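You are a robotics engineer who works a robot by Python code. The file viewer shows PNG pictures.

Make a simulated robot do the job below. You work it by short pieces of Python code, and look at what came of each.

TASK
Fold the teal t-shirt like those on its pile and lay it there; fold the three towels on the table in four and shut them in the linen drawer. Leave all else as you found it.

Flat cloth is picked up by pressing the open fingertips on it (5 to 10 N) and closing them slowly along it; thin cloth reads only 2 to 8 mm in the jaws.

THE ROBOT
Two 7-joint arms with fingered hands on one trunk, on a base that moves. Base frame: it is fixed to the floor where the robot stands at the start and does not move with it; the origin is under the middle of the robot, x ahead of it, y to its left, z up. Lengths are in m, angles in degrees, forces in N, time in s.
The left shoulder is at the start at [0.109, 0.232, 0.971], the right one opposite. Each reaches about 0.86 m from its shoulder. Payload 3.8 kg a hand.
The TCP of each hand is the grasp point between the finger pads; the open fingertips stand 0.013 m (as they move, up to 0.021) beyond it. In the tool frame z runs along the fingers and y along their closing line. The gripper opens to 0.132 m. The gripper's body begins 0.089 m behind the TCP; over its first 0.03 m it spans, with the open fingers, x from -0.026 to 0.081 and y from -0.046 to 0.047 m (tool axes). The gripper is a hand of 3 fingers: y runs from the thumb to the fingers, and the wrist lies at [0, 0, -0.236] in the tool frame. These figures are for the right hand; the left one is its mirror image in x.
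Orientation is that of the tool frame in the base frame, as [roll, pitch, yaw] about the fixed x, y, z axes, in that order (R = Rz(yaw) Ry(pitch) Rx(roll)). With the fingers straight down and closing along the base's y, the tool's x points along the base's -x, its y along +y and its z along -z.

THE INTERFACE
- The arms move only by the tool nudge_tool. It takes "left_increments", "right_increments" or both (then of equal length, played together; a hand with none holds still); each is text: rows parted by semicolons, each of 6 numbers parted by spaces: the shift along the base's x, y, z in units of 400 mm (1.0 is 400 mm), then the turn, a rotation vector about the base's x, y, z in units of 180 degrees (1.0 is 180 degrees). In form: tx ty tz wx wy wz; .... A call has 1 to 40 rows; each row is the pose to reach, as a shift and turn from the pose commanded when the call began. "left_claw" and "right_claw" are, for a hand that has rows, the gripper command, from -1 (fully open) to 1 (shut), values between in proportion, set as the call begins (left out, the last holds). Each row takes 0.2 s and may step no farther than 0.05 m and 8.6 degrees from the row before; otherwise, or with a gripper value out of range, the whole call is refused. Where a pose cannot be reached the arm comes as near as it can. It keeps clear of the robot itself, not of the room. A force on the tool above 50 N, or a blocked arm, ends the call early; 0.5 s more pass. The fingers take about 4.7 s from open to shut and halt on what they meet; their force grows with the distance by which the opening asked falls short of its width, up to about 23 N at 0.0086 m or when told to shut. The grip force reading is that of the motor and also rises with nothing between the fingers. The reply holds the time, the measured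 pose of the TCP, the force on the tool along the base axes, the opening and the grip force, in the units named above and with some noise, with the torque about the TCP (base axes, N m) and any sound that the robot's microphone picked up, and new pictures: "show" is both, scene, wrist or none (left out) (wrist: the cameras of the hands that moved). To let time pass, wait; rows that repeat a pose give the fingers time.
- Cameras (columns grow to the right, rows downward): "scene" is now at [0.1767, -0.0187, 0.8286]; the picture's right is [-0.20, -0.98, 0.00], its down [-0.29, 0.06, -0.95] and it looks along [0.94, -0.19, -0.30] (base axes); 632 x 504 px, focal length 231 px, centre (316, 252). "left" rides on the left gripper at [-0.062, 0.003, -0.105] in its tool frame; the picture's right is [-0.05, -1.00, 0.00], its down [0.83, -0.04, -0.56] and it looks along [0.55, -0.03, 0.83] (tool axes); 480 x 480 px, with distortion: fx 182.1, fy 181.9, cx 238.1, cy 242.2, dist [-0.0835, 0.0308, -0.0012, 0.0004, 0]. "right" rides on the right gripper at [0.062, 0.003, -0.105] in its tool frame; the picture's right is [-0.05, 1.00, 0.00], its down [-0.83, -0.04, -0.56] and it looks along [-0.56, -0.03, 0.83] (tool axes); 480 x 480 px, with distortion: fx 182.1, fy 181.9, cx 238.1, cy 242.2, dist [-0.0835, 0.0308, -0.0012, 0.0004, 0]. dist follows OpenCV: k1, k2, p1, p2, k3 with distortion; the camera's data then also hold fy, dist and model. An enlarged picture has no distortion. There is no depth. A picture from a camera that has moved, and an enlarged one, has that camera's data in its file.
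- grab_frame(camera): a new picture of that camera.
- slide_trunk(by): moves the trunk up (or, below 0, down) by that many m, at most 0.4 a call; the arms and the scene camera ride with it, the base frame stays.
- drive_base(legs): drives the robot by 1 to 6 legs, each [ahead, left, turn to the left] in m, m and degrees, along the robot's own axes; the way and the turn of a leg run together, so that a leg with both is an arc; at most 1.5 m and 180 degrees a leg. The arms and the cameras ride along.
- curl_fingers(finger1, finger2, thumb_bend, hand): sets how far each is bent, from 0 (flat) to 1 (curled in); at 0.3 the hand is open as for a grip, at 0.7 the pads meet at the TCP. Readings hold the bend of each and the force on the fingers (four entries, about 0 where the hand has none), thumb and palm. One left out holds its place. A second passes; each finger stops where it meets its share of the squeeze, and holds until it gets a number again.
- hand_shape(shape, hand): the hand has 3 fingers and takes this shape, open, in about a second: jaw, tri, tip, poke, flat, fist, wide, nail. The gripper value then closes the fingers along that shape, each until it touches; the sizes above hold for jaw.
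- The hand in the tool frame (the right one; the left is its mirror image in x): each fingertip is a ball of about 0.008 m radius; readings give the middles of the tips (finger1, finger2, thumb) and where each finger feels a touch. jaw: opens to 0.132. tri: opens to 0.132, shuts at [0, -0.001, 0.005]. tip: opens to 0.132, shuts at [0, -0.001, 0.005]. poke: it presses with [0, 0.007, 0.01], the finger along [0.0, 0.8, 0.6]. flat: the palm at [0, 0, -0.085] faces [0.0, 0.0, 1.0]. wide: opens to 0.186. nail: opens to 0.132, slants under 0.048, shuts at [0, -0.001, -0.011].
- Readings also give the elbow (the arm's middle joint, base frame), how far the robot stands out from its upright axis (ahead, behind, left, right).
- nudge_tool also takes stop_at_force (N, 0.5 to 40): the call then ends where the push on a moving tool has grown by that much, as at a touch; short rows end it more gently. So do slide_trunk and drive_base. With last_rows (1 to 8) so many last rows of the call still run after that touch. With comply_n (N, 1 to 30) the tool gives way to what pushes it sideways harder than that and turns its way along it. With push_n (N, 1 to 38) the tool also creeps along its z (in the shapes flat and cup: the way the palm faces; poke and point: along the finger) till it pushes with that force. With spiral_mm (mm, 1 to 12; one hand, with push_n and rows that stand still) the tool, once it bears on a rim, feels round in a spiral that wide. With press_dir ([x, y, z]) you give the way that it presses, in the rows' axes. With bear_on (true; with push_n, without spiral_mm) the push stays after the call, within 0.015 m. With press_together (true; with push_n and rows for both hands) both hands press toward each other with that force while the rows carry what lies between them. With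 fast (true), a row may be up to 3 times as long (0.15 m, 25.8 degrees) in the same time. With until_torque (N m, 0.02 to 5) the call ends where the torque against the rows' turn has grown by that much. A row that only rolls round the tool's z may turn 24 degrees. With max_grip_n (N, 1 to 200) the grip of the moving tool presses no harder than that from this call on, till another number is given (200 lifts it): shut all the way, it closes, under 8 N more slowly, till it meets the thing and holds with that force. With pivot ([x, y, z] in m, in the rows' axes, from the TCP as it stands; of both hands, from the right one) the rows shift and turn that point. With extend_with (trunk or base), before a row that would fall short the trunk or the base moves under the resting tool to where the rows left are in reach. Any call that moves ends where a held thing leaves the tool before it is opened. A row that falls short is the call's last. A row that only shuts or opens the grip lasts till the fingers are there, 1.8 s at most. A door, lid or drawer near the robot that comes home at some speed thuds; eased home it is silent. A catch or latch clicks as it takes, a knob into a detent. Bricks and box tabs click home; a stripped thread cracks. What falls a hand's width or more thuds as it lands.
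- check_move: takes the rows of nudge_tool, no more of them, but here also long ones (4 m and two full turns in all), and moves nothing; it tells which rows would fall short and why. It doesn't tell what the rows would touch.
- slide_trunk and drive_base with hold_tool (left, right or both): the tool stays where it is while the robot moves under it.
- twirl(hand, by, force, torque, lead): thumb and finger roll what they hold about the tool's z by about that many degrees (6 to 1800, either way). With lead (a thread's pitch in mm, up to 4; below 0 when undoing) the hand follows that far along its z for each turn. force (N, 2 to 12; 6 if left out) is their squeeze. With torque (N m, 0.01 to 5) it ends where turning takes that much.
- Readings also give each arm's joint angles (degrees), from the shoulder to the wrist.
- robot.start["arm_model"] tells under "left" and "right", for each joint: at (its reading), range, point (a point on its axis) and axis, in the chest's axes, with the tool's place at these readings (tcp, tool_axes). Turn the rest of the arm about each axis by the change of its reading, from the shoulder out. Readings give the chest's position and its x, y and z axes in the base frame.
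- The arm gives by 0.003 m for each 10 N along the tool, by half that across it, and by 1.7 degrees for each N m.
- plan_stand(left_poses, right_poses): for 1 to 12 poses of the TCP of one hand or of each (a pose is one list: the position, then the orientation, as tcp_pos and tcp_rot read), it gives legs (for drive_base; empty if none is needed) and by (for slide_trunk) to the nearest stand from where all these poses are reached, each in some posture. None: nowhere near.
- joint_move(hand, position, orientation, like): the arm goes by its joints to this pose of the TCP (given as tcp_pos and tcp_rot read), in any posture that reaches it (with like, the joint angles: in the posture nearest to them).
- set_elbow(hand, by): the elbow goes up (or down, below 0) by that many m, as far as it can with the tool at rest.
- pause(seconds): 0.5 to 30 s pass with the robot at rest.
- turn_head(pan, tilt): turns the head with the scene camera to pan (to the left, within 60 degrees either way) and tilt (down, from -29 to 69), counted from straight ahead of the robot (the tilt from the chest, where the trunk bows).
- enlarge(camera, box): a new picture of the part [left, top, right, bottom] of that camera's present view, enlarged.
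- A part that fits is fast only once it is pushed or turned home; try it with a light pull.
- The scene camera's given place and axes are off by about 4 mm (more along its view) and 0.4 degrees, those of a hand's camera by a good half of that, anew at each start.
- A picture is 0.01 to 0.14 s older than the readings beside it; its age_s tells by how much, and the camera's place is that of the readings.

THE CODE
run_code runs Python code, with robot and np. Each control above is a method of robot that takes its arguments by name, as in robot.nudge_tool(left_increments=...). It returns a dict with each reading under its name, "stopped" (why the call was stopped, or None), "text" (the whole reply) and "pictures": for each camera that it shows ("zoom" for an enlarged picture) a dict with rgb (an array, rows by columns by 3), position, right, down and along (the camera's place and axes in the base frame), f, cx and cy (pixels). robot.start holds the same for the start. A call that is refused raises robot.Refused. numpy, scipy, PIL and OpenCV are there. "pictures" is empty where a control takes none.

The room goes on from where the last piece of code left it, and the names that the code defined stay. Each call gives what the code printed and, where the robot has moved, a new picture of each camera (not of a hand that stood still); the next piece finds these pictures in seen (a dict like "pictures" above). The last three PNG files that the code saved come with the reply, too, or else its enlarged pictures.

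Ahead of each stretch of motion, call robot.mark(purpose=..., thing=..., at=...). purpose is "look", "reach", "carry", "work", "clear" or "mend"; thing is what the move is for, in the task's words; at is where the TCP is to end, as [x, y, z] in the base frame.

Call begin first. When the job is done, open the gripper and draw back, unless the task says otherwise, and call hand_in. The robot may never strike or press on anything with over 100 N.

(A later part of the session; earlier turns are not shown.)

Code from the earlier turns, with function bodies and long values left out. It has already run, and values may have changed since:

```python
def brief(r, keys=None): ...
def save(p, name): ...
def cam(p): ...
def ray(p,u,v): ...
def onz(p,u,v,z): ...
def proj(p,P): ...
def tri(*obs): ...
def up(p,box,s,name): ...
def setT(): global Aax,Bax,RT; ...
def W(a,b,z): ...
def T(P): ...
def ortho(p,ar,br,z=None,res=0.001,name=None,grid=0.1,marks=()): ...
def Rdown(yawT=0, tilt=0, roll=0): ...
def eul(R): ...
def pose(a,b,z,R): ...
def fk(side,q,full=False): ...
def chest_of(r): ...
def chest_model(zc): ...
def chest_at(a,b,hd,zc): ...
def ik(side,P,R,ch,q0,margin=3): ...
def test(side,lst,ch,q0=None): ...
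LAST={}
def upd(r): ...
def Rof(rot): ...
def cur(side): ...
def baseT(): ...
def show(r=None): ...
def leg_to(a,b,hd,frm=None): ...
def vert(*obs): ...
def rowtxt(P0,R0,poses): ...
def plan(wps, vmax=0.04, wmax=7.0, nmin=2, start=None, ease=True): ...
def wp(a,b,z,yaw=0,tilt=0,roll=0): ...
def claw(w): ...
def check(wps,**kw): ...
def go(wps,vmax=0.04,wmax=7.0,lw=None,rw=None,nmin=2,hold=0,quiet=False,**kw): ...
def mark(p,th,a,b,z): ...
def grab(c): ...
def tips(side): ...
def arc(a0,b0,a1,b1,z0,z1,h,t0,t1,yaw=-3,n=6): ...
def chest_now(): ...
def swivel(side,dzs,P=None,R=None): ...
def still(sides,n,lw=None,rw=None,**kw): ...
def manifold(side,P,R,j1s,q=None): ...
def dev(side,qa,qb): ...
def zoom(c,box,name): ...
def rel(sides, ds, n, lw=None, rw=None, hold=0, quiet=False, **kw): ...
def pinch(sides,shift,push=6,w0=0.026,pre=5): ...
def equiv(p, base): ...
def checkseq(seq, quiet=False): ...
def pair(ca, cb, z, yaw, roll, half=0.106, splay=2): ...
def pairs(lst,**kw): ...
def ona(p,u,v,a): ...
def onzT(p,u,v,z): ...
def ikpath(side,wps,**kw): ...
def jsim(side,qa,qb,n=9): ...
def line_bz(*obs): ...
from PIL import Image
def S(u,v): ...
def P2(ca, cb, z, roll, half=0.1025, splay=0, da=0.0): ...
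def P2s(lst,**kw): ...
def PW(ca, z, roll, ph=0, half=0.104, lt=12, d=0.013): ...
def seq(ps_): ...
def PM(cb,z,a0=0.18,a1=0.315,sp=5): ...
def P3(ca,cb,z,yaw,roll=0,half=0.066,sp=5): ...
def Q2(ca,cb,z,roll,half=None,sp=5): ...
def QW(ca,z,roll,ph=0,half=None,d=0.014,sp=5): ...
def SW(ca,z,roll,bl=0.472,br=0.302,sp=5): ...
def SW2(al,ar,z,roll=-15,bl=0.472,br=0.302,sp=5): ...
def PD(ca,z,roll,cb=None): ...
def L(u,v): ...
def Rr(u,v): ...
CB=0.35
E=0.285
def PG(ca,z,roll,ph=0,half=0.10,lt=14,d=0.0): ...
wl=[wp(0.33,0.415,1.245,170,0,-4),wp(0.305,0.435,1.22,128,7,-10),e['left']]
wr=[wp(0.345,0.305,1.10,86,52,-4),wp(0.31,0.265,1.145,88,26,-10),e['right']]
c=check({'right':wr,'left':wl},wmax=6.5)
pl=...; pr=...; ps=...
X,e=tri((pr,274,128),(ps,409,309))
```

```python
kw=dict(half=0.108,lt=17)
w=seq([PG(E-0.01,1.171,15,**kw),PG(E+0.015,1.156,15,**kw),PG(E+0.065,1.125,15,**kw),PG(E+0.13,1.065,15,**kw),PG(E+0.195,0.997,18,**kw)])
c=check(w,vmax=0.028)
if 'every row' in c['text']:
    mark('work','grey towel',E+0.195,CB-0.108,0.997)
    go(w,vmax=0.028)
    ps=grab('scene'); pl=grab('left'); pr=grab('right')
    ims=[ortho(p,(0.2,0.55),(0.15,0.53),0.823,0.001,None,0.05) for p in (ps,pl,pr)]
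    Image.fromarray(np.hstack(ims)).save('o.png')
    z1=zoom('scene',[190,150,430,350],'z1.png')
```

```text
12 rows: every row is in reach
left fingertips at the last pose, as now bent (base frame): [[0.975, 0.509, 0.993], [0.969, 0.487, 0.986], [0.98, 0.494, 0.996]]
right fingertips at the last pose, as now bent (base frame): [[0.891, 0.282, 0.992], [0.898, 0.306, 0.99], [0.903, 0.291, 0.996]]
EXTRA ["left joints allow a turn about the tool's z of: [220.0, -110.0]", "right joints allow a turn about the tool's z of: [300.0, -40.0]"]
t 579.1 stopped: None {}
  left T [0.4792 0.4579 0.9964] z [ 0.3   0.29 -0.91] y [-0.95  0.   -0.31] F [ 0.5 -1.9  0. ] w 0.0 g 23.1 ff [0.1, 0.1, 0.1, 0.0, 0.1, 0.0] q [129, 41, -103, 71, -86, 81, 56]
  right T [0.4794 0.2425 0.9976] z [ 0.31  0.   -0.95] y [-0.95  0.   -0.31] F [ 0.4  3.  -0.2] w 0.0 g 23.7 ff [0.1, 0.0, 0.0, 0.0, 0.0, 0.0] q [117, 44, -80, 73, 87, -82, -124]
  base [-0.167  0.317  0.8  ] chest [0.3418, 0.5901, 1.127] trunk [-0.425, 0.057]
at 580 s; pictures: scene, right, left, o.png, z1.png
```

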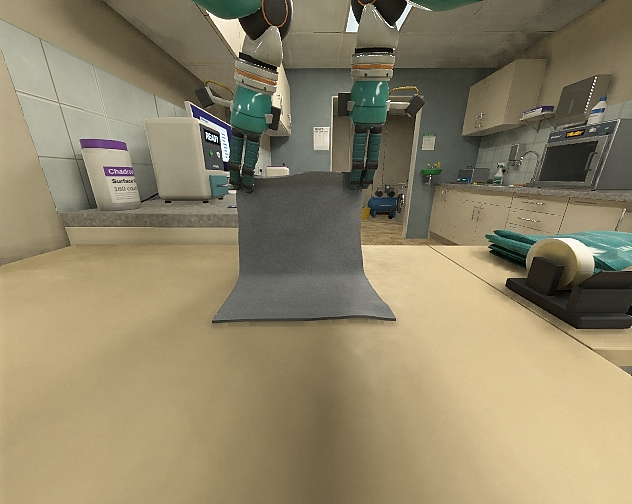

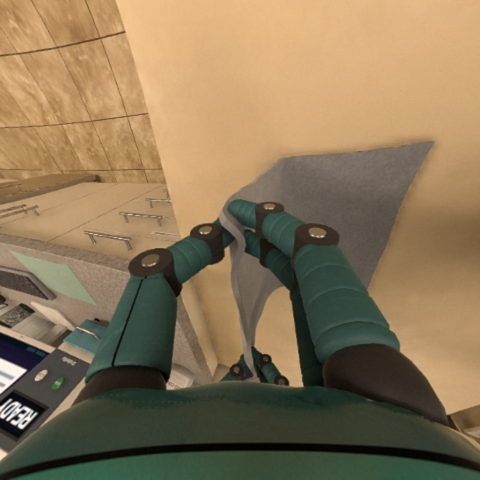

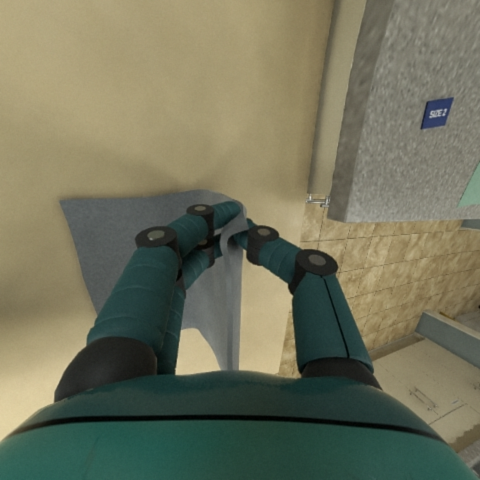

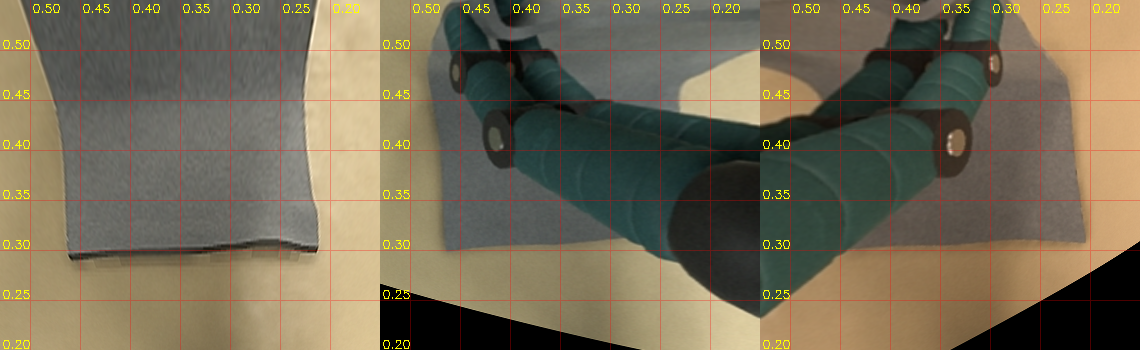

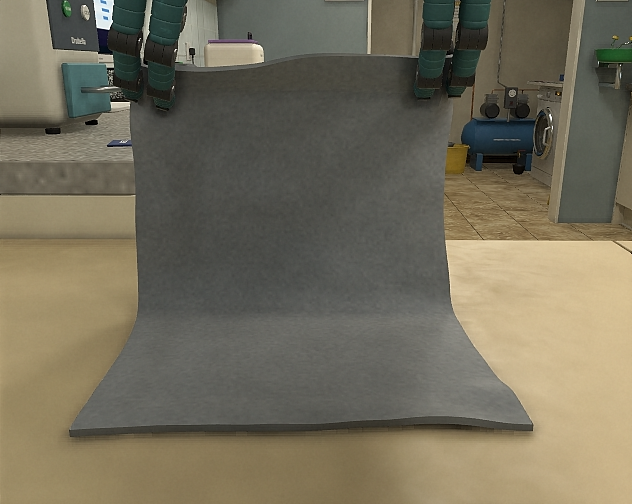

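```python
E=0.30
kw=dict(half=0.106,lt=15)
def PG2(ca,cb,z,roll,da,half=0.106,lt=15): return {'left':wp(ca,cb+half,z,90,lt,-roll),'right':wp(ca+da,cb-half,z,90,0,-roll)}
w=seq([PG2(E+0.143,0.347,0.965,22,0.002),PG2(E+0.083,0.342,0.903,30,0.005),PG2(E+0.024,0.338,0.851,38,0.008)])
c=check(w,vmax=0.03)
if 'every row' in c['text']:
    mark('work','grey towel',E+0.032,0.232,0.851)
    go(w,vmax=0.03)
    z1=zoom('scene',[180,230,430,380],'z1.png')
```

```text
8 rows: every row is in reach
left fingertips at the last pose, as now bent (base frame): [[0.828, 0.552, 0.846], [0.823, 0.529, 0.841], [0.83, 0.537, 0.852]]
right fingertips at the last pose, as now bent (base frame): [[0.752, 0.326, 0.846], [0.759, 0.349, 0.843], [0.762, 0.335, 0.852]]
EXTRA ["left joints allow a turn about the tool's z of: [310.0, -90.0]", "right joints allow a turn about the tool's z of: [340.0, -150.0]"]
t 582.5 stopped: None {}
  left T [0.3242 0.4439 0.8518] z [ 0.59  0.26 -0.76] y [-0.79  0.   -0.61] F [ 0.4 -0.   1. ] w 0.0 g 22.8 ff [0.0, 0.0, 0.0, 0.0, 0.1, 0.1] q [121, 42, -114, 122, -127, 80, 121]
  right T [0.3323 0.2319 0.851 ] z [ 0.61 -0.   -0.79] y [-0.79 -0.01 -0.61] F [0.8 1.4 0. ] w 0.0 g 23.3 ff [0.0, 0.0, 0.0, 0.1, 0.0, 0.0] q [101, 52, -93, 126, 40, -81, -73]
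  base [-0.167  0.317  0.8  ] chest [0.3408, 0.5904, 1.1294] trunk [-0.425, 0.057]
at 583 s; pictures: scene, right, left, z1.png
```

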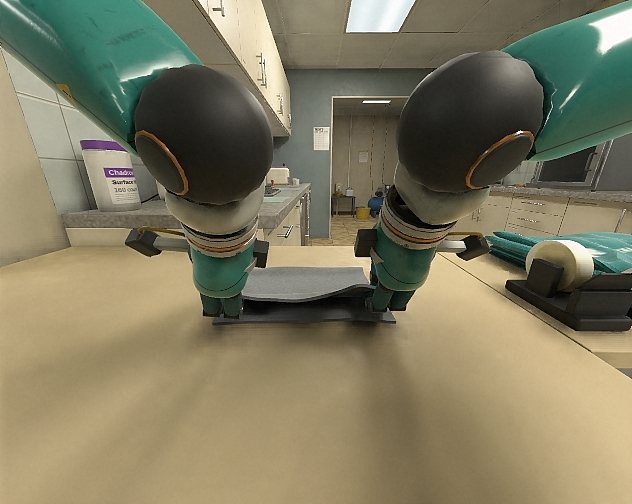

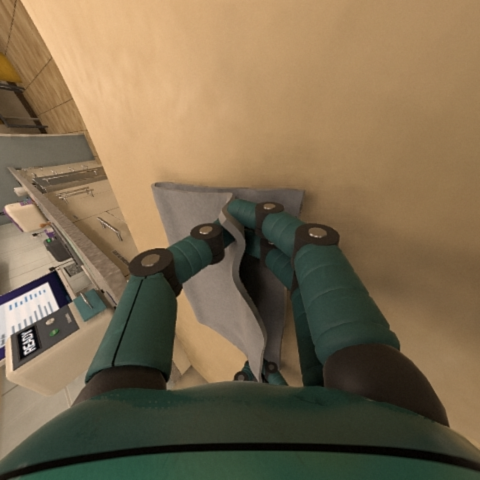

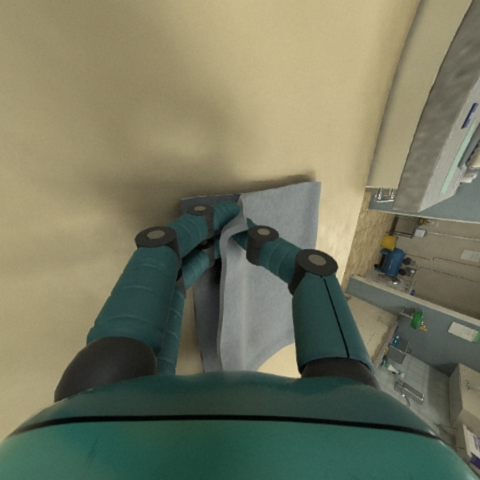

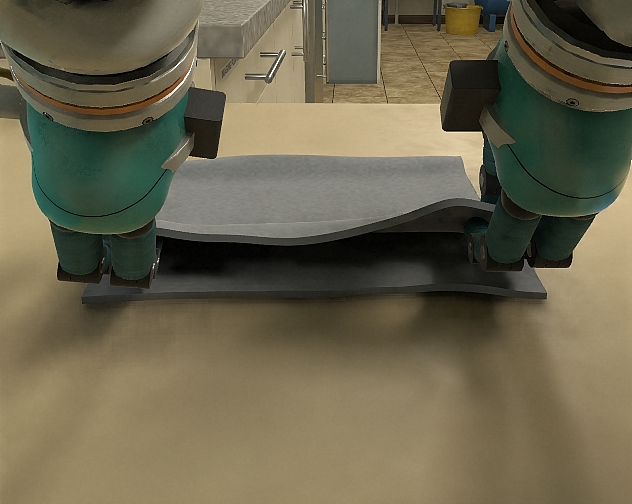

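```python
e={'left':wp(0.452,0.348,0.885,3,-1),'right':wp(0.322,0.338,0.885,3,8)}
wl=[wp(0.321,0.445,0.856,90,15,-38),wp(0.285,0.462,0.885,88,9,-33),wp(0.325,0.47,0.93,55,0,-12),wp(0.425,0.40,0.92,15,-1,0),e['left']]
wr=[wp(0.329,0.231,0.855,90,0,-38),wp(0.29,0.225,0.885,88,0,-33),wp(0.28,0.25,0.92,55,3,-14),wp(0.305,0.31,0.91,15,7,-2),e['right']]
ikpath('left',wl+[wp(0.455,0.348,0.835,3,-1)])
c=check({'left':wl,'right':wr})
if 'every row' in c['text']:
    mark('clear','grey towel',0.29,0.225,0.885)
    go({'left':wl[:1],'right':wr[:1]},nmin=5,lw=0.024,rw=0.024,quiet=True)
    go({'left':wl[1:2],'right':wr[1:2]},vmax=0.025,quiet=True)
    mark('reach','grey towel',0.322,0.338,0.885)
    go({'left':wl[2:],'right':wr[2:]},lw=0.05,rw=0.05)
    ps=grab('scene'); pl=grab('left'); pr=grab('right')
    ims=[ortho(p,(0.22,0.56),(0.16,0.52),0.828,0.001,None,0.05,marks=[t[:2] for s in ('left','right') for t in tips(s)]) for p in (ps,pl,pr)]
    Image.fromarray(np.hstack(ims)).resize((1620,510),Image.LANCZOS).save('o.png')
    z1=zoom('scene',[180,230,430,380],'z1.png')
```

```text
([123, 45, -114, 126, -126, 79, 121], np.float64(0.0))
   ([130, 63, -113, 133, -115, 63, 92], np.float64(0.0))
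   ([129, 68, -109, 118, -87, 56, 44], np.float64(0.0))
   ([124, 61, -104, 100, -73, 64, 8], np.float64(0.0))
   ([120, 42, -100, 71, -67, 75, -23], np.float64(0.0))
   ([113, 22, -99, 43, -68, 77, -47], np.float64(0.0))
   ([111, 21, -99, 41, -69, 76, -47], np.float64(0.0))
16 rows: every row is in reach
left fingertips at the last pose, as now bent (base frame): [[0.923, 0.404, 0.879], [0.9, 0.412, 0.879], [0.908, 0.399, 0.882]]
right fingertips at the last pose, as now bent (base frame): [[0.774, 0.445, 0.879], [0.798, 0.44, 0.881], [0.783, 0.434, 0.881]]
EXTRA ["left joints allow a turn about the tool's z of: [320.0, -90.0]", "right joints allow a turn about the tool's z of: [340.0, -150.0]"]
EXTRA ["left joints allow a turn about the tool's z of: [310.0, -90.0]", "right joints allow a turn about the tool's z of: [270.0, -140.0]"]
EXTRA ["left joints allow a turn about the tool's z of: [120.0, -230.0]", "right joints allow a turn about the tool's z of: [190.0, -160.0]"]
t 589.1 stopped: None {}
  left T [0.452  0.3487 0.8854] z [-0.02 -0.   -1.  ] y [-0.06  1.   -0.  ] F [-0.8 -0.1  0. ] w 0.05 g 0.0 ff [0.1, 0.0, 0.0, 0.1, 0.1, 0.0] q [117, 24, -100, 46, -66, 79, -46]
  right T [0.3219 0.3381 0.8848] z [ 0.15  0.01 -0.99] y [-0.05  1.    0.  ] F [0.6 0.4 0.2] w 0.0496 g 0.2 ff [0.1, 0.0, 0.1, 0.1, 0.0, 0.0] q [104, 35, -75, 96, 80, -87, -8]
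  base [-0.167  0.317  0.8  ] chest [0.3413, 0.5903, 1.1281] trunk [-0.425, 0.057]
at 589 s; pictures: scene, right, left, o.png, z1.png
```

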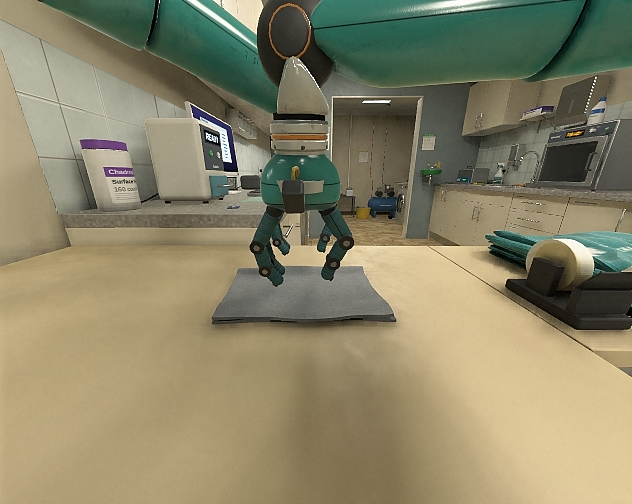

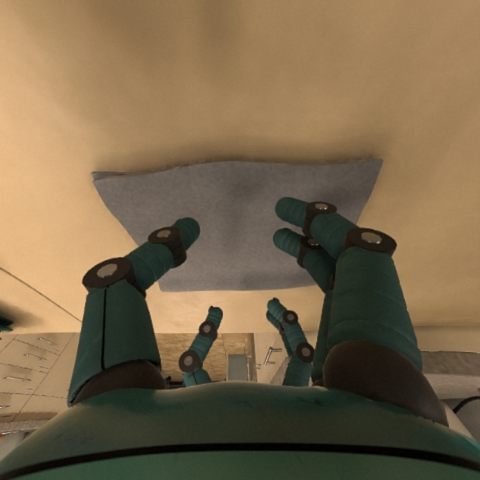

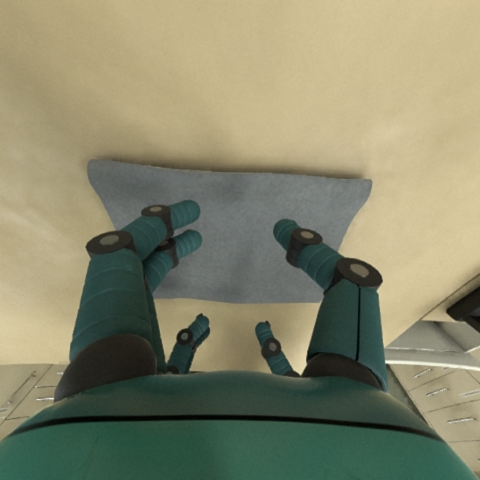

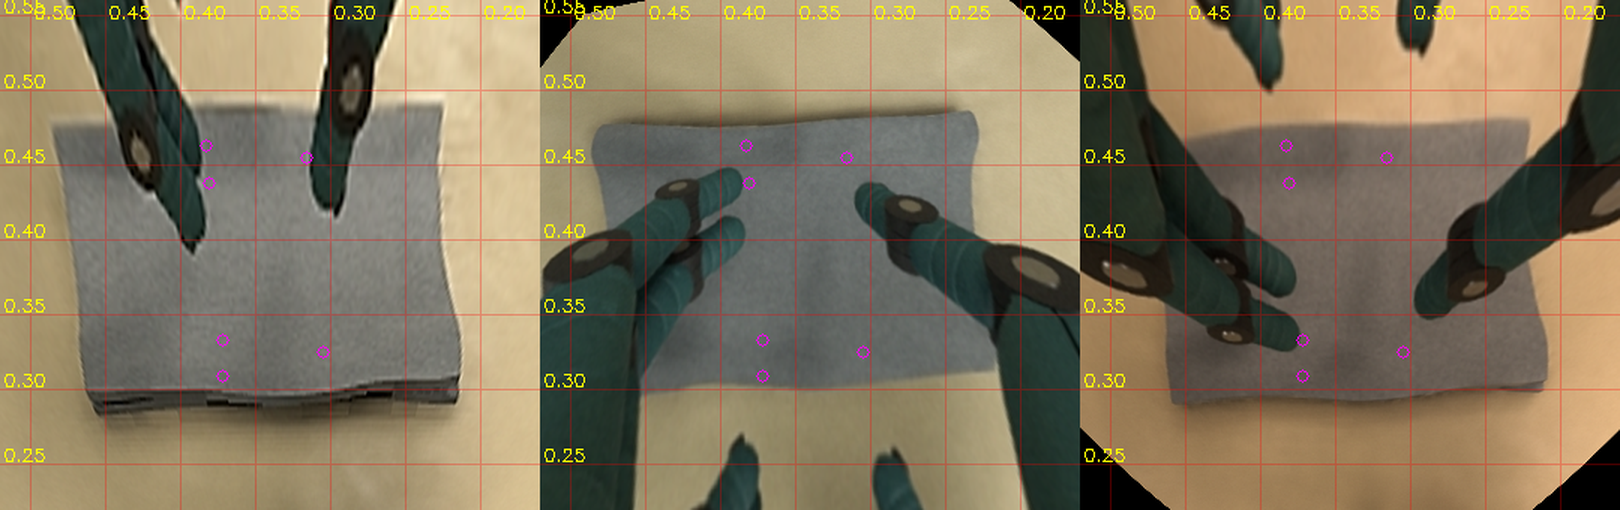

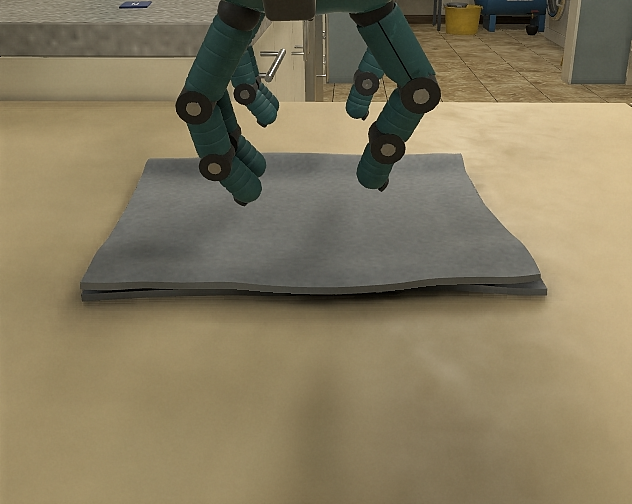

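```python
e={'left':[wp(0.453,0.353,0.843,5,-3)],'right':[wp(0.324,0.3375,0.843,5,7)]}
c=check(e)
if 'every row' in c['text']:
    mark('reach','grey towel',0.324,0.3375,0.838)
    go(e,vmax=0.025,quiet=True)
    mark('work','grey towel',0.324,0.3375,0.835)
    pinch(['left','right'],{},w0=0.05)
    z1=zoom('left',[130,130,350,350],'z1.png'); z2=zoom('right',[130,130,350,350],'z2.png')
```

```text
2 rows: every row is in reach
left fingertips at the last pose, as now bent (base frame): [[0.933, 0.435, 0.837], [0.91, 0.441, 0.839], [0.902, 0.374, 0.839]]
right fingertips at the last pose, as now bent (base frame): [[0.784, 0.473, 0.836], [0.807, 0.467, 0.838], [0.777, 0.406, 0.839]]
EXTRA ["left joints allow a turn about the tool's z of: [120.0, -230.0]", "right joints allow a turn about the tool's z of: [200.0, -160.0]"]
EXTRA ['left_mean force: [-0.34, 0.52, 2.91]', 'right_mean force: [0.55, 0.39, 2.73]']
EXTRA ['left_mean force: [-1.1, 1.22, 5.83]', 'right_mean force: [1.2, 0.08, 6.01]']
t 596.9 stopped: None {}
  left T [0.4527 0.3531 0.8378] z [-0.04 -0.   -1.  ] y [-0.08  1.    0.  ] F [-1.1  0.9  6.2] w 0.0095 g 22.8 ff [0.0, 0.1, 0.0, 0.2, 0.1, 0.0] q [112, 21, -100, 40, -66, 77, -47]
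  right T [0.3259 0.3378 0.8363] z [ 0.12  0.01 -0.99] y [-0.09  1.    0.  ] F [0.9 0.4 6.1] w 0.0056 g 22.9 ff [0.0, 0.0, 0.0, 0.1, 0.1, 0.0] q [100, 33, -77, 92, 77, -83, -13]
  base [-0.167  0.317  0.8  ] chest [0.3404, 0.5905, 1.128] trunk [-0.425, 0.057]
at 597 s; pictures: scene, right, left, z1.png, z2.png
```

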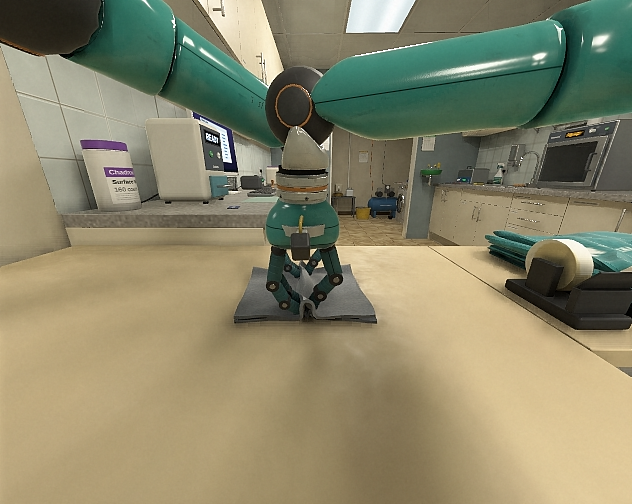

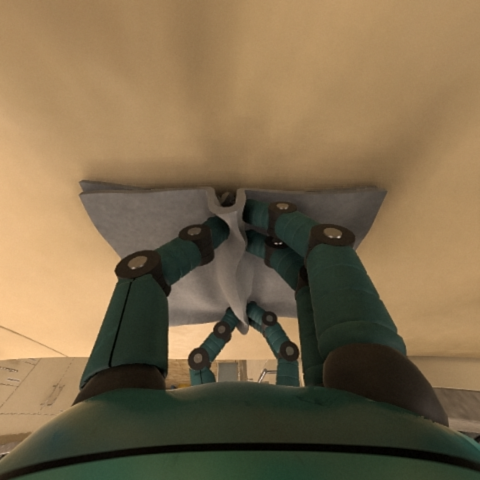

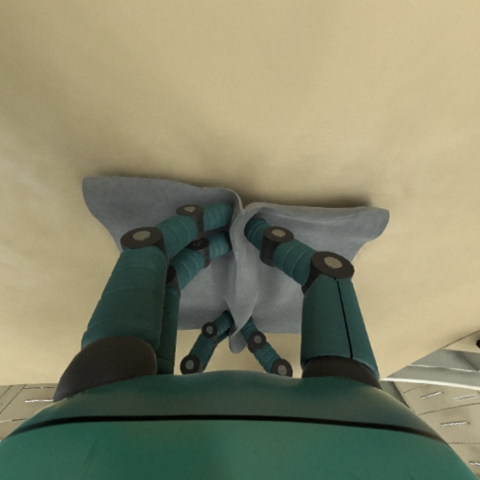

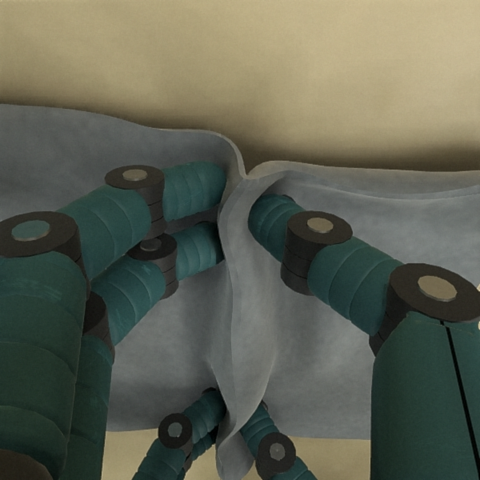

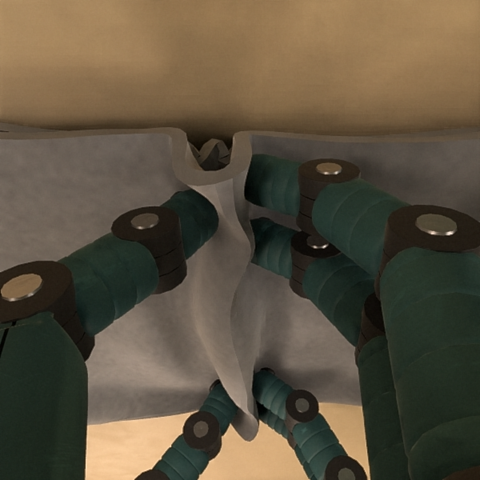

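```python
HH=0.063
w=seq([P3(0.387,0.345,0.90,6,half=HH),P3(0.37,0.335,0.975,11,half=HH),P3(0.32,0.28,1.04,50,5,half=HH),P3(0.272,0.225,1.06,90,12,half=HH)])
c=check(w,vmax=0.032,wmax=6)
if 'every row' in c['text']:
    mark('carry','grey towel',0.272,0.162,1.06)
    go(w,vmax=0.032,wmax=6)
    z1=zoom('scene',[300,80,600,300],'z1.png')
    z2=zoom('right',[160,110,340,290],'z2.png')
```

```text
19 rows: every row is in reach
left fingertips at the last pose, as now bent (base frame): [[0.715, 0.426, 1.049], [0.708, 0.403, 1.051], [0.732, 0.407, 1.056]]
right fingertips at the last pose, as now bent (base frame): [[0.661, 0.286, 1.051], [0.67, 0.308, 1.052], [0.685, 0.289, 1.056]]
EXTRA ["left joints allow a turn about the tool's z of: [260.0, -110.0]", "right joints allow a turn about the tool's z of: [280.0, -70.0]"]
t 601.1 stopped: None {}
  left T [0.2722 0.2883 1.0558] z [ 0.21 -0.09 -0.97] y [-0.98 -0.   -0.21] F [-0.5 -0.9 -0.5] w 0.0083 g 22.8 ff [0.0, 0.0, 0.1, 0.0, 0.0, 0.1] q [152, 43, -106, 104, -60, 62, 80]
  right T [0.2716 0.1621 1.0573] z [ 0.21  0.08 -0.97] y [-0.98  0.   -0.21] F [ 0.3  1.8 -0.4] w 0.0043 g 23.0 ff [0.0, 0.0, 0.1, 0.0, 0.1, 0.0] q [104, 71, -50, 121, 99, -98, -104]
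  base [-0.167  0.317  0.8  ] chest [0.3416, 0.5903, 1.128] trunk [-0.425, 0.057]
at 601 s; pictures: scene, right, left, z1.png, z2.png
```

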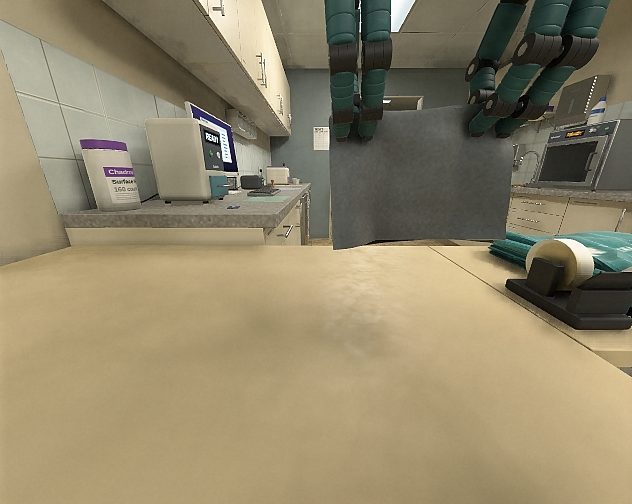

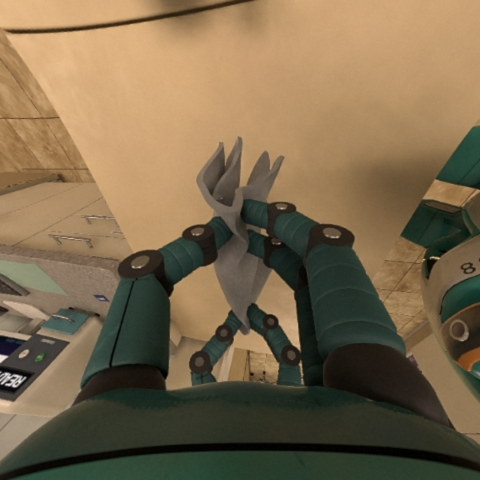

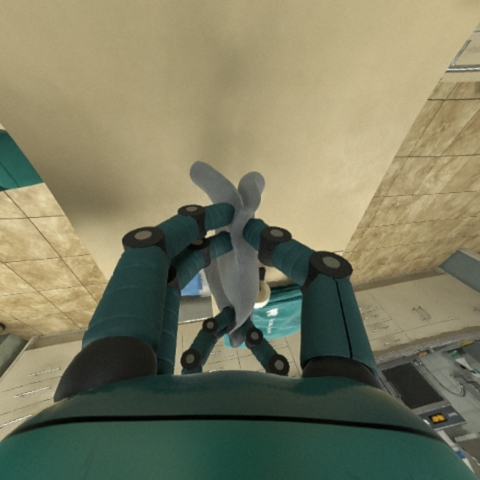

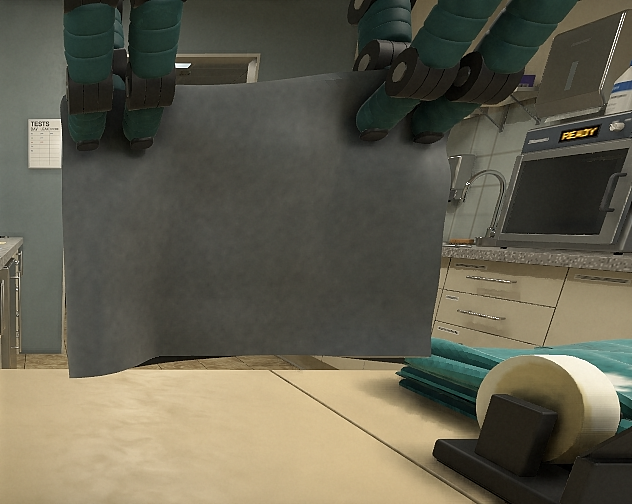

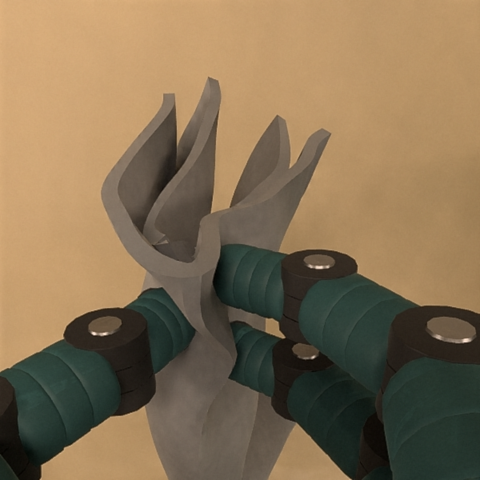

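```python
ps=grab('scene'); pl=grab('left'); pr=grab('right')
X,e=tri((pl,193,163),(ps,333,249)); print('L near',T(X).round(3),e)
X,e=tri((pr,283,156),(ps,505,239)); print('R near',T(X).round(3),e)
mark('carry','grey towel',0.145,-0.26,1.06)
l1=leg_to(-0.28,0.17,0)
r=upd(robot.drive_base(legs=[l1,[-0.014,-0.278,0]])); show(r)
r=upd(robot.turn_head(pan=-15,tilt=35))
ps=grab('scene'); pl=grab('left'); pr=grab('right')
z0=zoom('scene',[225,245,395,365],'z0.png'); z1=zoom('left',[150,100,310,260],'z1.png'); z2=zoom('right',[190,90,330,230],'z2.png')
```

```text
L near [0.246 0.304 0.941] [0.0004, 0.0004]
R near [0.246 0.139 0.952] [0.0006, 0.0006]
t 606.9 stopped: None {}
  left T [ 0.144  -0.1472  1.0565] z [ 0.21 -0.09 -0.97] y [-0.98  0.01 -0.21] F [-0.5 -0.7  0. ] w 0.0083 g 23.7 ff [0.0, 0.1, 0.0, 0.1, 0.0, 0.1] q [152, 43, -106, 104, -60, 62, 80]
  right T [ 0.1416 -0.2733  1.0575] z [ 0.21  0.08 -0.97] y [-0.98  0.02 -0.21] F [ 0.5  1.6 -0.3] w 0.0043 g 22.7 ff [0.0, 0.0, 0.1, 0.0, 0.1, 0.0] q [104, 71, -50, 121, 99, -98, -104]
  base [-0.297 -0.115 -0.2  ] chest [0.0655, 0.2369, 1.1279] trunk [-0.425, 0.057]
at 609 s; pictures: scene, right, left, z0.png, z1.png, z2.png
```

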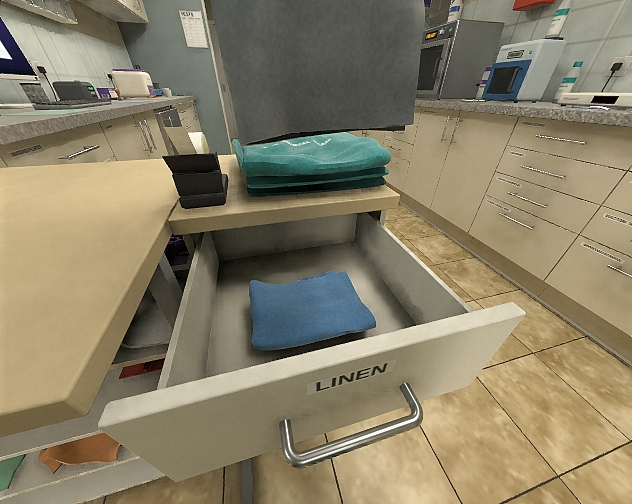

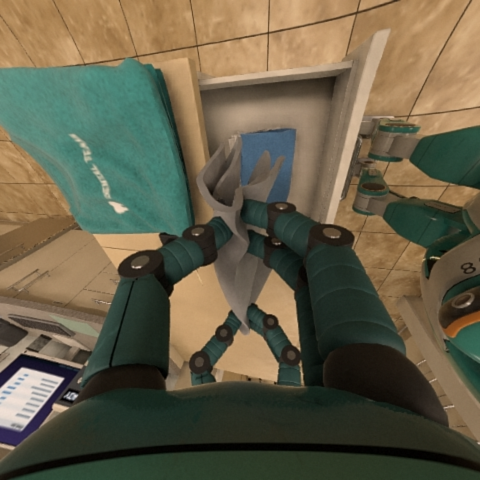

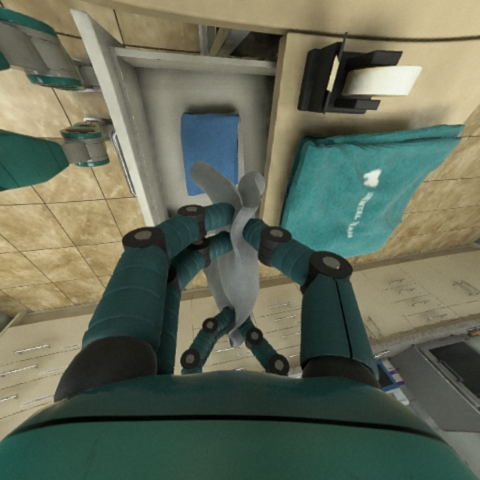

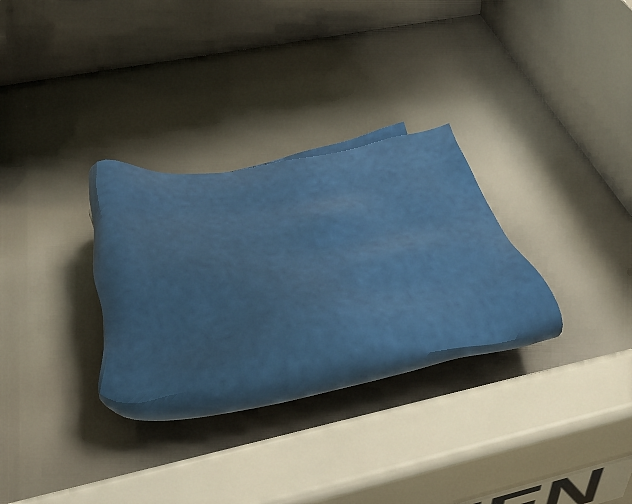

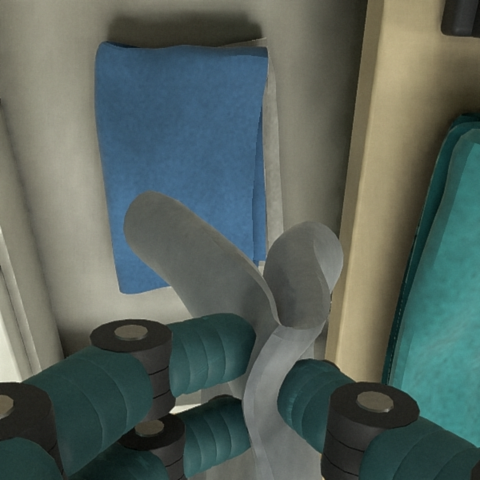

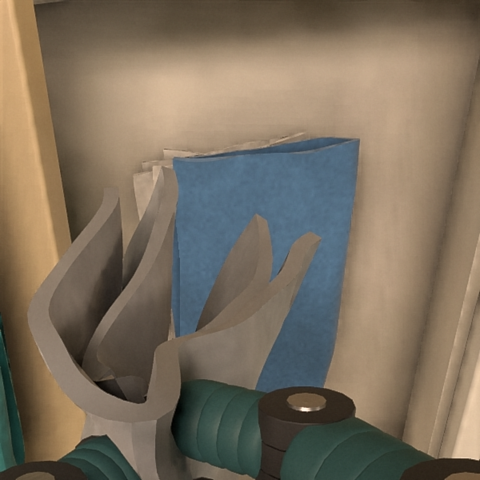

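```python
for n,o in [('far-left',((z0,100,161),(z1,267,50))),('near-left',((z0,102,395),(z1,100,45))),('far-right',((z0,448,124),(z2,174,158))),('near-right',((z0,560,325),(z2,359,140))),('far-right2',((z0,404,122),(z1,265,261))),('panel R',((ps,526,313),(pr,390,29))),('counter R',((ps,400,195),(pr,189,58)))]:
    X,e=tri(*o); print(n,T(X).round(3),e)
print('counter edge',[onzT(pl,u,v,0.82).round(3) for u,v in [(287,36),(279,110)]])
```

```text
far-left [ 0.219 -0.104  0.702] [0.0035, 0.0035]
near-left [ 0.102 -0.101  0.688] [0.0003, 0.0003]
far-right [ 0.214 -0.286  0.69 ] [0.0029, 0.0029]
near-right [ 0.091 -0.29   0.678] [0.0023, 0.0023]
far-right2 [ 0.227 -0.263  0.687] [0.0012, 0.0012]
panel R [-0.004 -0.404  0.781] [0.0006, 0.0006]
counter R [ 0.257 -0.403  0.817] [0.0021, 0.0021]
counter edge [array([ 0.255, -0.004,  0.82 ]), array([ 0.259, -0.085,  0.82 ])]
at 609 s; pictures: none, as the robot has not moved
```

```python
DB=-0.188
def PD(ca,z,roll,cb=None): return P3(ca,DB if cb is None else cb,z,90,roll,half=0.063)
w1=seq([PD(0.145,0.95,14),PD(0.155,0.885,24),PD(0.185,0.845,35),PD(0.215,0.829,43)])
w2=seq([PD(0.208,0.812,43),PD(0.176,0.804,42),PD(0.151,0.788,38)])
w3=seq([PD(0.127,0.76,31),PD(0.108,0.725,24),PD(0.098,0.715,20)])
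c=check({s:w1[s]+w2[s]+w3[s] for s in w1},vmax=0.03)
if 'every row' in c['text']:
    mark('carry','grey towel',0.098,DB-0.063,0.715)
    go(w1,vmax=0.035,quiet=True)
    go(w2,vmax=0.018,wmax=4)
    z0=zoom('scene',[225,220,385,335],'z0.png')
    z1=zoom('left',[150,125,300,275],'z1.png'); z2=zoom('right',[180,115,330,265],'z2.png')
```

```text
15 rows: every row is in reach
left fingertips at the last pose, as now bent (base frame): [[0.405, 0.105, 0.707], [0.397, 0.082, 0.708], [0.418, 0.087, 0.716]]
right fingertips at the last pose, as now bent (base frame): [[0.351, -0.035, 0.708], [0.36, -0.013, 0.709], [0.371, -0.03, 0.716]]
EXTRA ["left joints allow a turn about the tool's z of: [340.0, -90.0]", "right joints allow a turn about the tool's z of: [270.0, -140.0]"]
EXTRA ["left joints allow a turn about the tool's z of: [360.0, -80.0]", "right joints allow a turn about the tool's z of: [250.0, -150.0]"]
t 614.3 stopped: None {}
  left T [ 0.1514 -0.125   0.7889] z [ 0.61 -0.09 -0.78] y [-0.79 -0.   -0.62] F [-0.2 -0.7  0.2] w 0.0082 g 22.6 ff [0.0, 0.0, 0.1, 0.0, 0.0, 0.1] q [123, 24, -121, 120, -141, 67, 143]
  right T [ 0.1511 -0.2508  0.7874] z [ 0.61  0.09 -0.78] y [-0.79  0.   -0.62] F [0.7 1.  0.2] w 0.0043 g 22.6 ff [0.0, 0.1, 0.0, 0.0, 0.0, 0.0] q [70, 60, -76, 135, 21, -81, -85]
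  base [-0.297 -0.115 -0.2  ] chest [0.0661, 0.2358, 1.1265] trunk [-0.425, 0.057]
at 615 s; pictures: scene, right, left, z0.png, z1.png, z2.png
```

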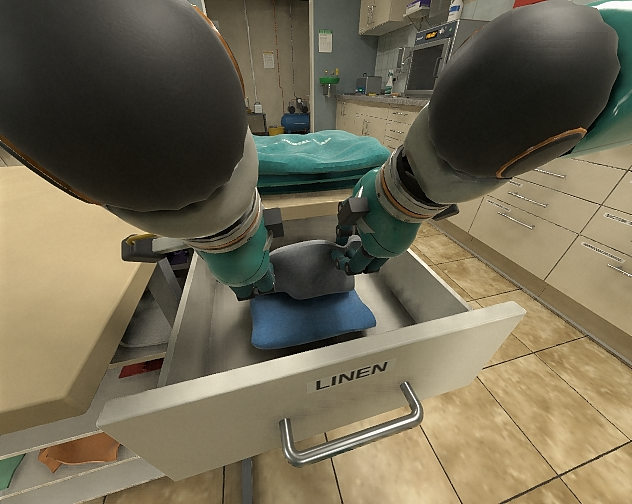

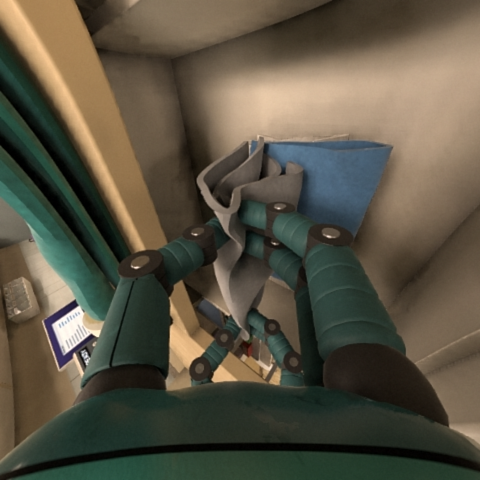

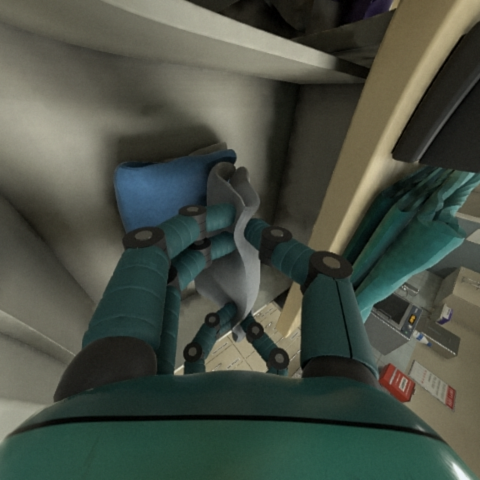

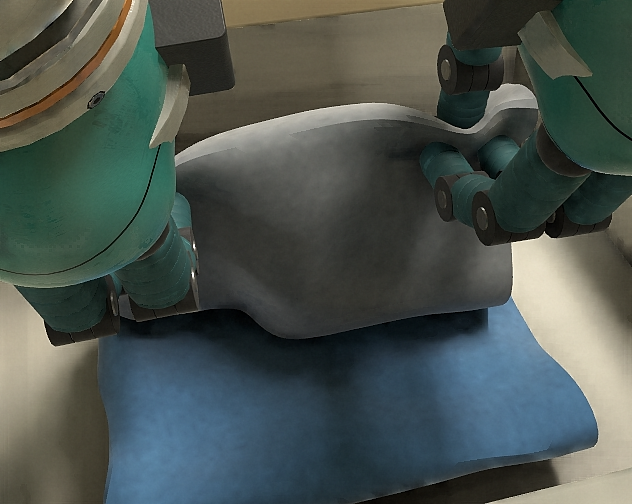

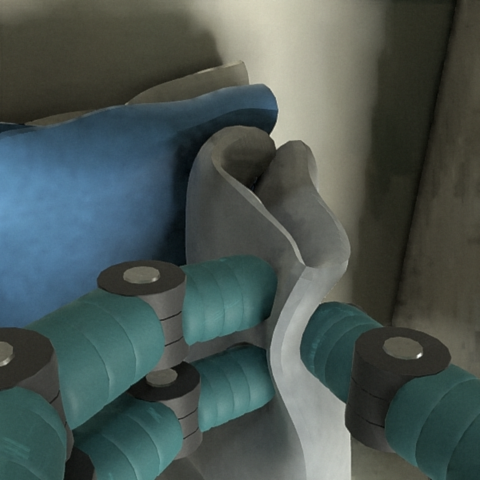

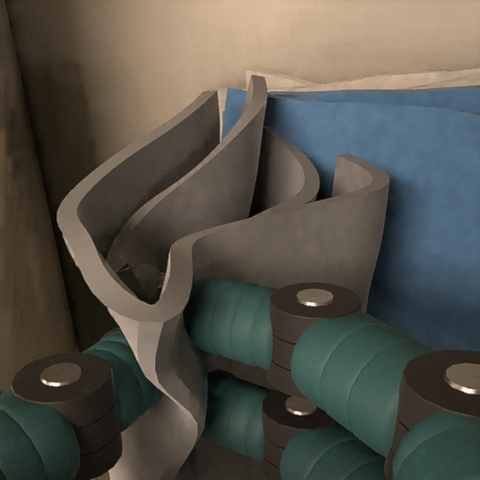

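```python
for n,u,v in [('outer near',340,155),('inner near',268,130),('inner far',258,76),('outer far',212,92)]: print(n,onzT(z2,u,v,0.692).round(3))
for u,v in [(510,300),(400,318),(300,338),(230,310),(130,320)]: print((u,v),onzT(z0,u,v,0.694).round(3))
print('left',onzT(z1,262,135,0.70).round(3),onzT(z1,225,130,0.70).round(3),onzT(z1,300,142,0.705).round(3))
```

```text
outer near [ 0.164 -0.272  0.692]
inner near [ 0.189 -0.277  0.692]
inner far [ 0.194 -0.292  0.692]
outer far [ 0.212 -0.287  0.692]
(510, 300) [ 0.157 -0.277  0.694]
(400, 318) [ 0.159 -0.227  0.694]
(300, 338) [ 0.159 -0.183  0.694]
(230, 310) [ 0.183 -0.157  0.694]
(130, 320) [ 0.188 -0.115  0.694]
left [ 0.211 -0.11   0.7  ] [ 0.196 -0.106  0.7  ] [ 0.224 -0.113  0.705]
at 615 s; pictures: none, as the robot has not moved
```

```python
def PD2(ca,z,roll,dzr):
    p=PD(ca,z,roll); p['right']=(p['right'][0]+np.array([0,0,-dzr]),p['right'][1]); return p
w1=seq([PD2(0.168,0.815,40,0.0),PD2(0.195,0.832,42,0.004),PD2(0.224,0.830,44,0.008)])
w2=seq([PD2(0.220,0.818,44,0.010),PD2(0.205,0.808,44,0.013),PD2(0.176,0.800,42,0.013),PD2(0.153,0.786,39,0.012)])
c=check({s:w1[s]+w2[s] for s in w1},vmax=0.02)
if 'every row' in c['text']:
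    mark('mend','grey towel',0.153,DB-0.063,0.774)
    go(w1,vmax=0.02,wmax=4,quiet=True)
    go(w2,vmax=0.015,wmax=4)
    z0=zoom('scene',[225,220,385,335],'z0.png')
    z1=zoom('left',[150,125,300,275],'z1.png'); z2=zoom('right',[180,115,330,265],'z2.png')
```

```text
10 rows: every row is in reach
left fingertips at the last pose, as now bent (base frame): [[0.458, 0.083, 0.778], [0.45, 0.06, 0.779], [0.468, 0.066, 0.792]]
right fingertips at the last pose, as now bent (base frame): [[0.406, -0.056, 0.766], [0.414, -0.034, 0.767], [0.422, -0.05, 0.779]]
EXTRA ["left joints allow a turn about the tool's z of: [340.0, -90.0]", "right joints allow a turn about the tool's z of: [260.0, -140.0]"]
EXTRA ["left joints allow a turn about the tool's z of: [360.0, -80.0]", "right joints allow a turn about the tool's z of: [250.0, -150.0]"]
t 618.1 stopped: None {}
  left T [ 0.1535 -0.1254  0.7857] z [ 0.63 -0.08 -0.77] y [-0.78  0.   -0.63] F [-0.4 -1.1  0.6] w 0.0082 g 23.1 ff [0.0, 0.1, 0.1, 0.0, 0.0, 0.0] q [121, 23, -121, 119, -142, 69, 143]
  right T [ 0.1534 -0.2509  0.773 ] z [ 0.63  0.09 -0.77] y [-0.78  0.   -0.63] F [0.8 1.7 0.1] w 0.0043 g 23.1 ff [0.0, 0.0, 0.1, 0.1, 0.1, 0.0] q [67, 58, -76, 133, 17, -80, -85]
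  base [-0.297 -0.115 -0.2  ] chest [0.0655, 0.2362, 1.128] trunk [-0.425, 0.057]
at 618 s; pictures: scene, right, left, z0.png, z1.png, z2.png
```

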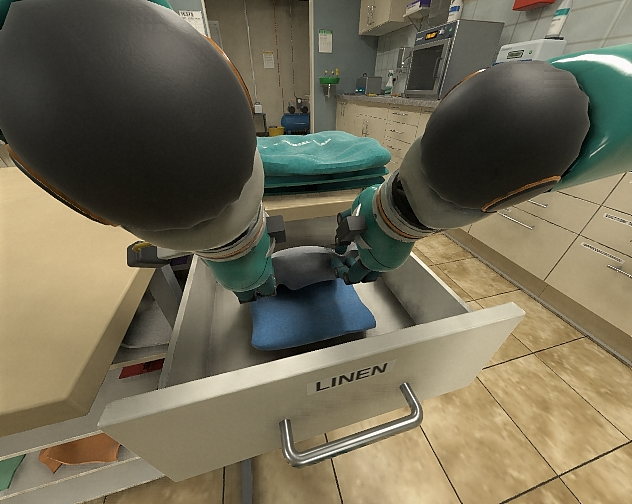

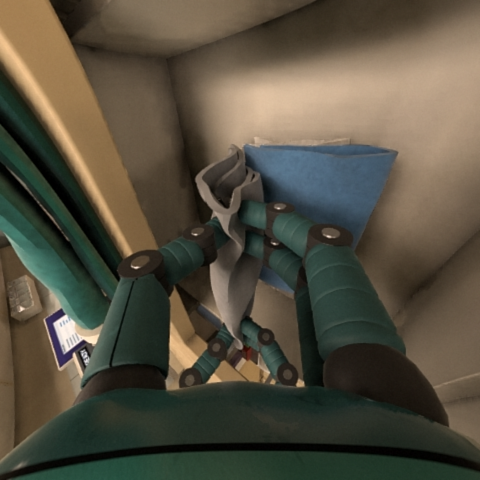

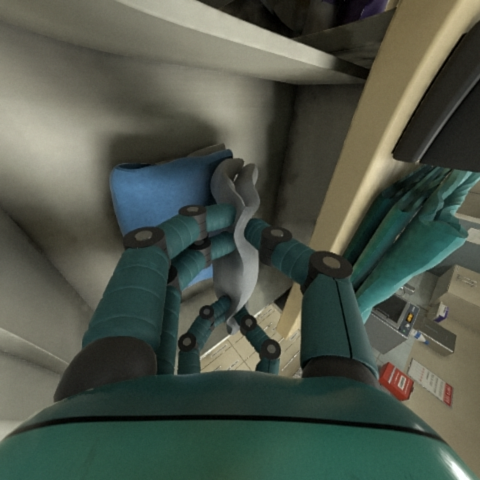

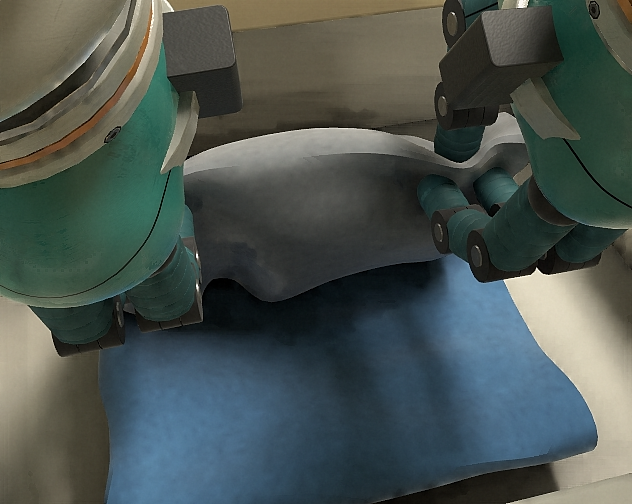

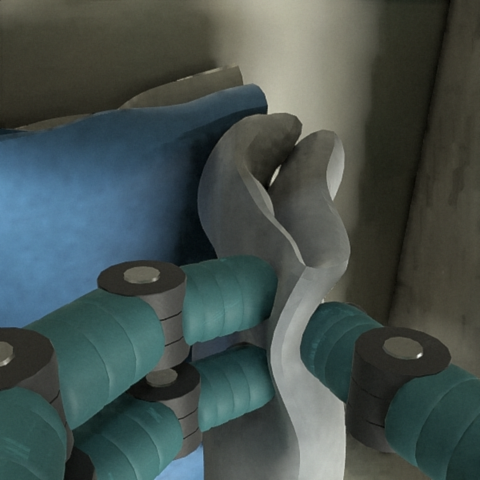

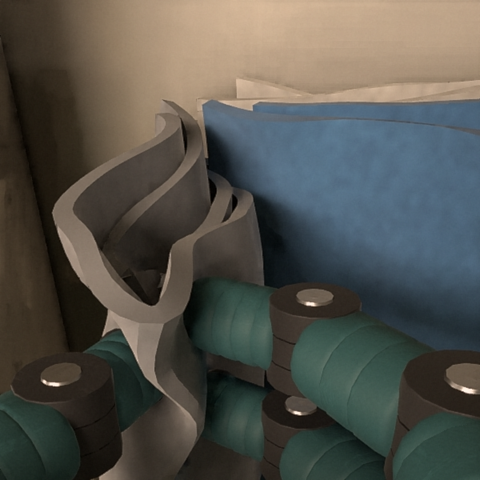

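```python
w3=seq([PD2(0.129,0.758,31,0.008),PD2(0.112,0.730,25,0.005),PD2(0.103,0.719,21,0.004)])
mark('carry','grey towel',0.103,DB-0.063,0.715)
go(w3,vmax=0.016,wmax=4)
z1=zoom('left',[170,110,370,310],'z1.png'); z2=zoom('right',[110,110,310,310],'z2.png')
```

```text
EXTRA ["left joints allow a turn about the tool's z of: [350.0, -100.0]", "right joints allow a turn about the tool's z of: [280.0, -150.0]"]
t 620.0 stopped: None {}
  left T [ 0.1034 -0.1258  0.7191] z [ 0.36 -0.09 -0.93] y [-0.93  0.   -0.36] F [-0.4 -0.9  0.6] w 0.0078 g 23.0 ff [0.0, 0.0, 0.0, 0.1, 0.0, 0.0] q [116, 23, -121, 114, -132, 54, 136]
  right T [ 0.103  -0.2512  0.715 ] z [ 0.36  0.09 -0.93] y [-0.93 -0.01 -0.36] F [1.1 1.7 0.7] w 0.0043 g 23.4 ff [0.0, 0.0, 0.0, 0.0, 0.0, 0.1] q [66, 57, -77, 128, 34, -75, -89]
  base [-0.297 -0.115 -0.2  ] chest [0.0654, 0.2363, 1.1283] trunk [-0.425, 0.057]
at 620 s; pictures: scene, right, left, z1.png, z2.png
```

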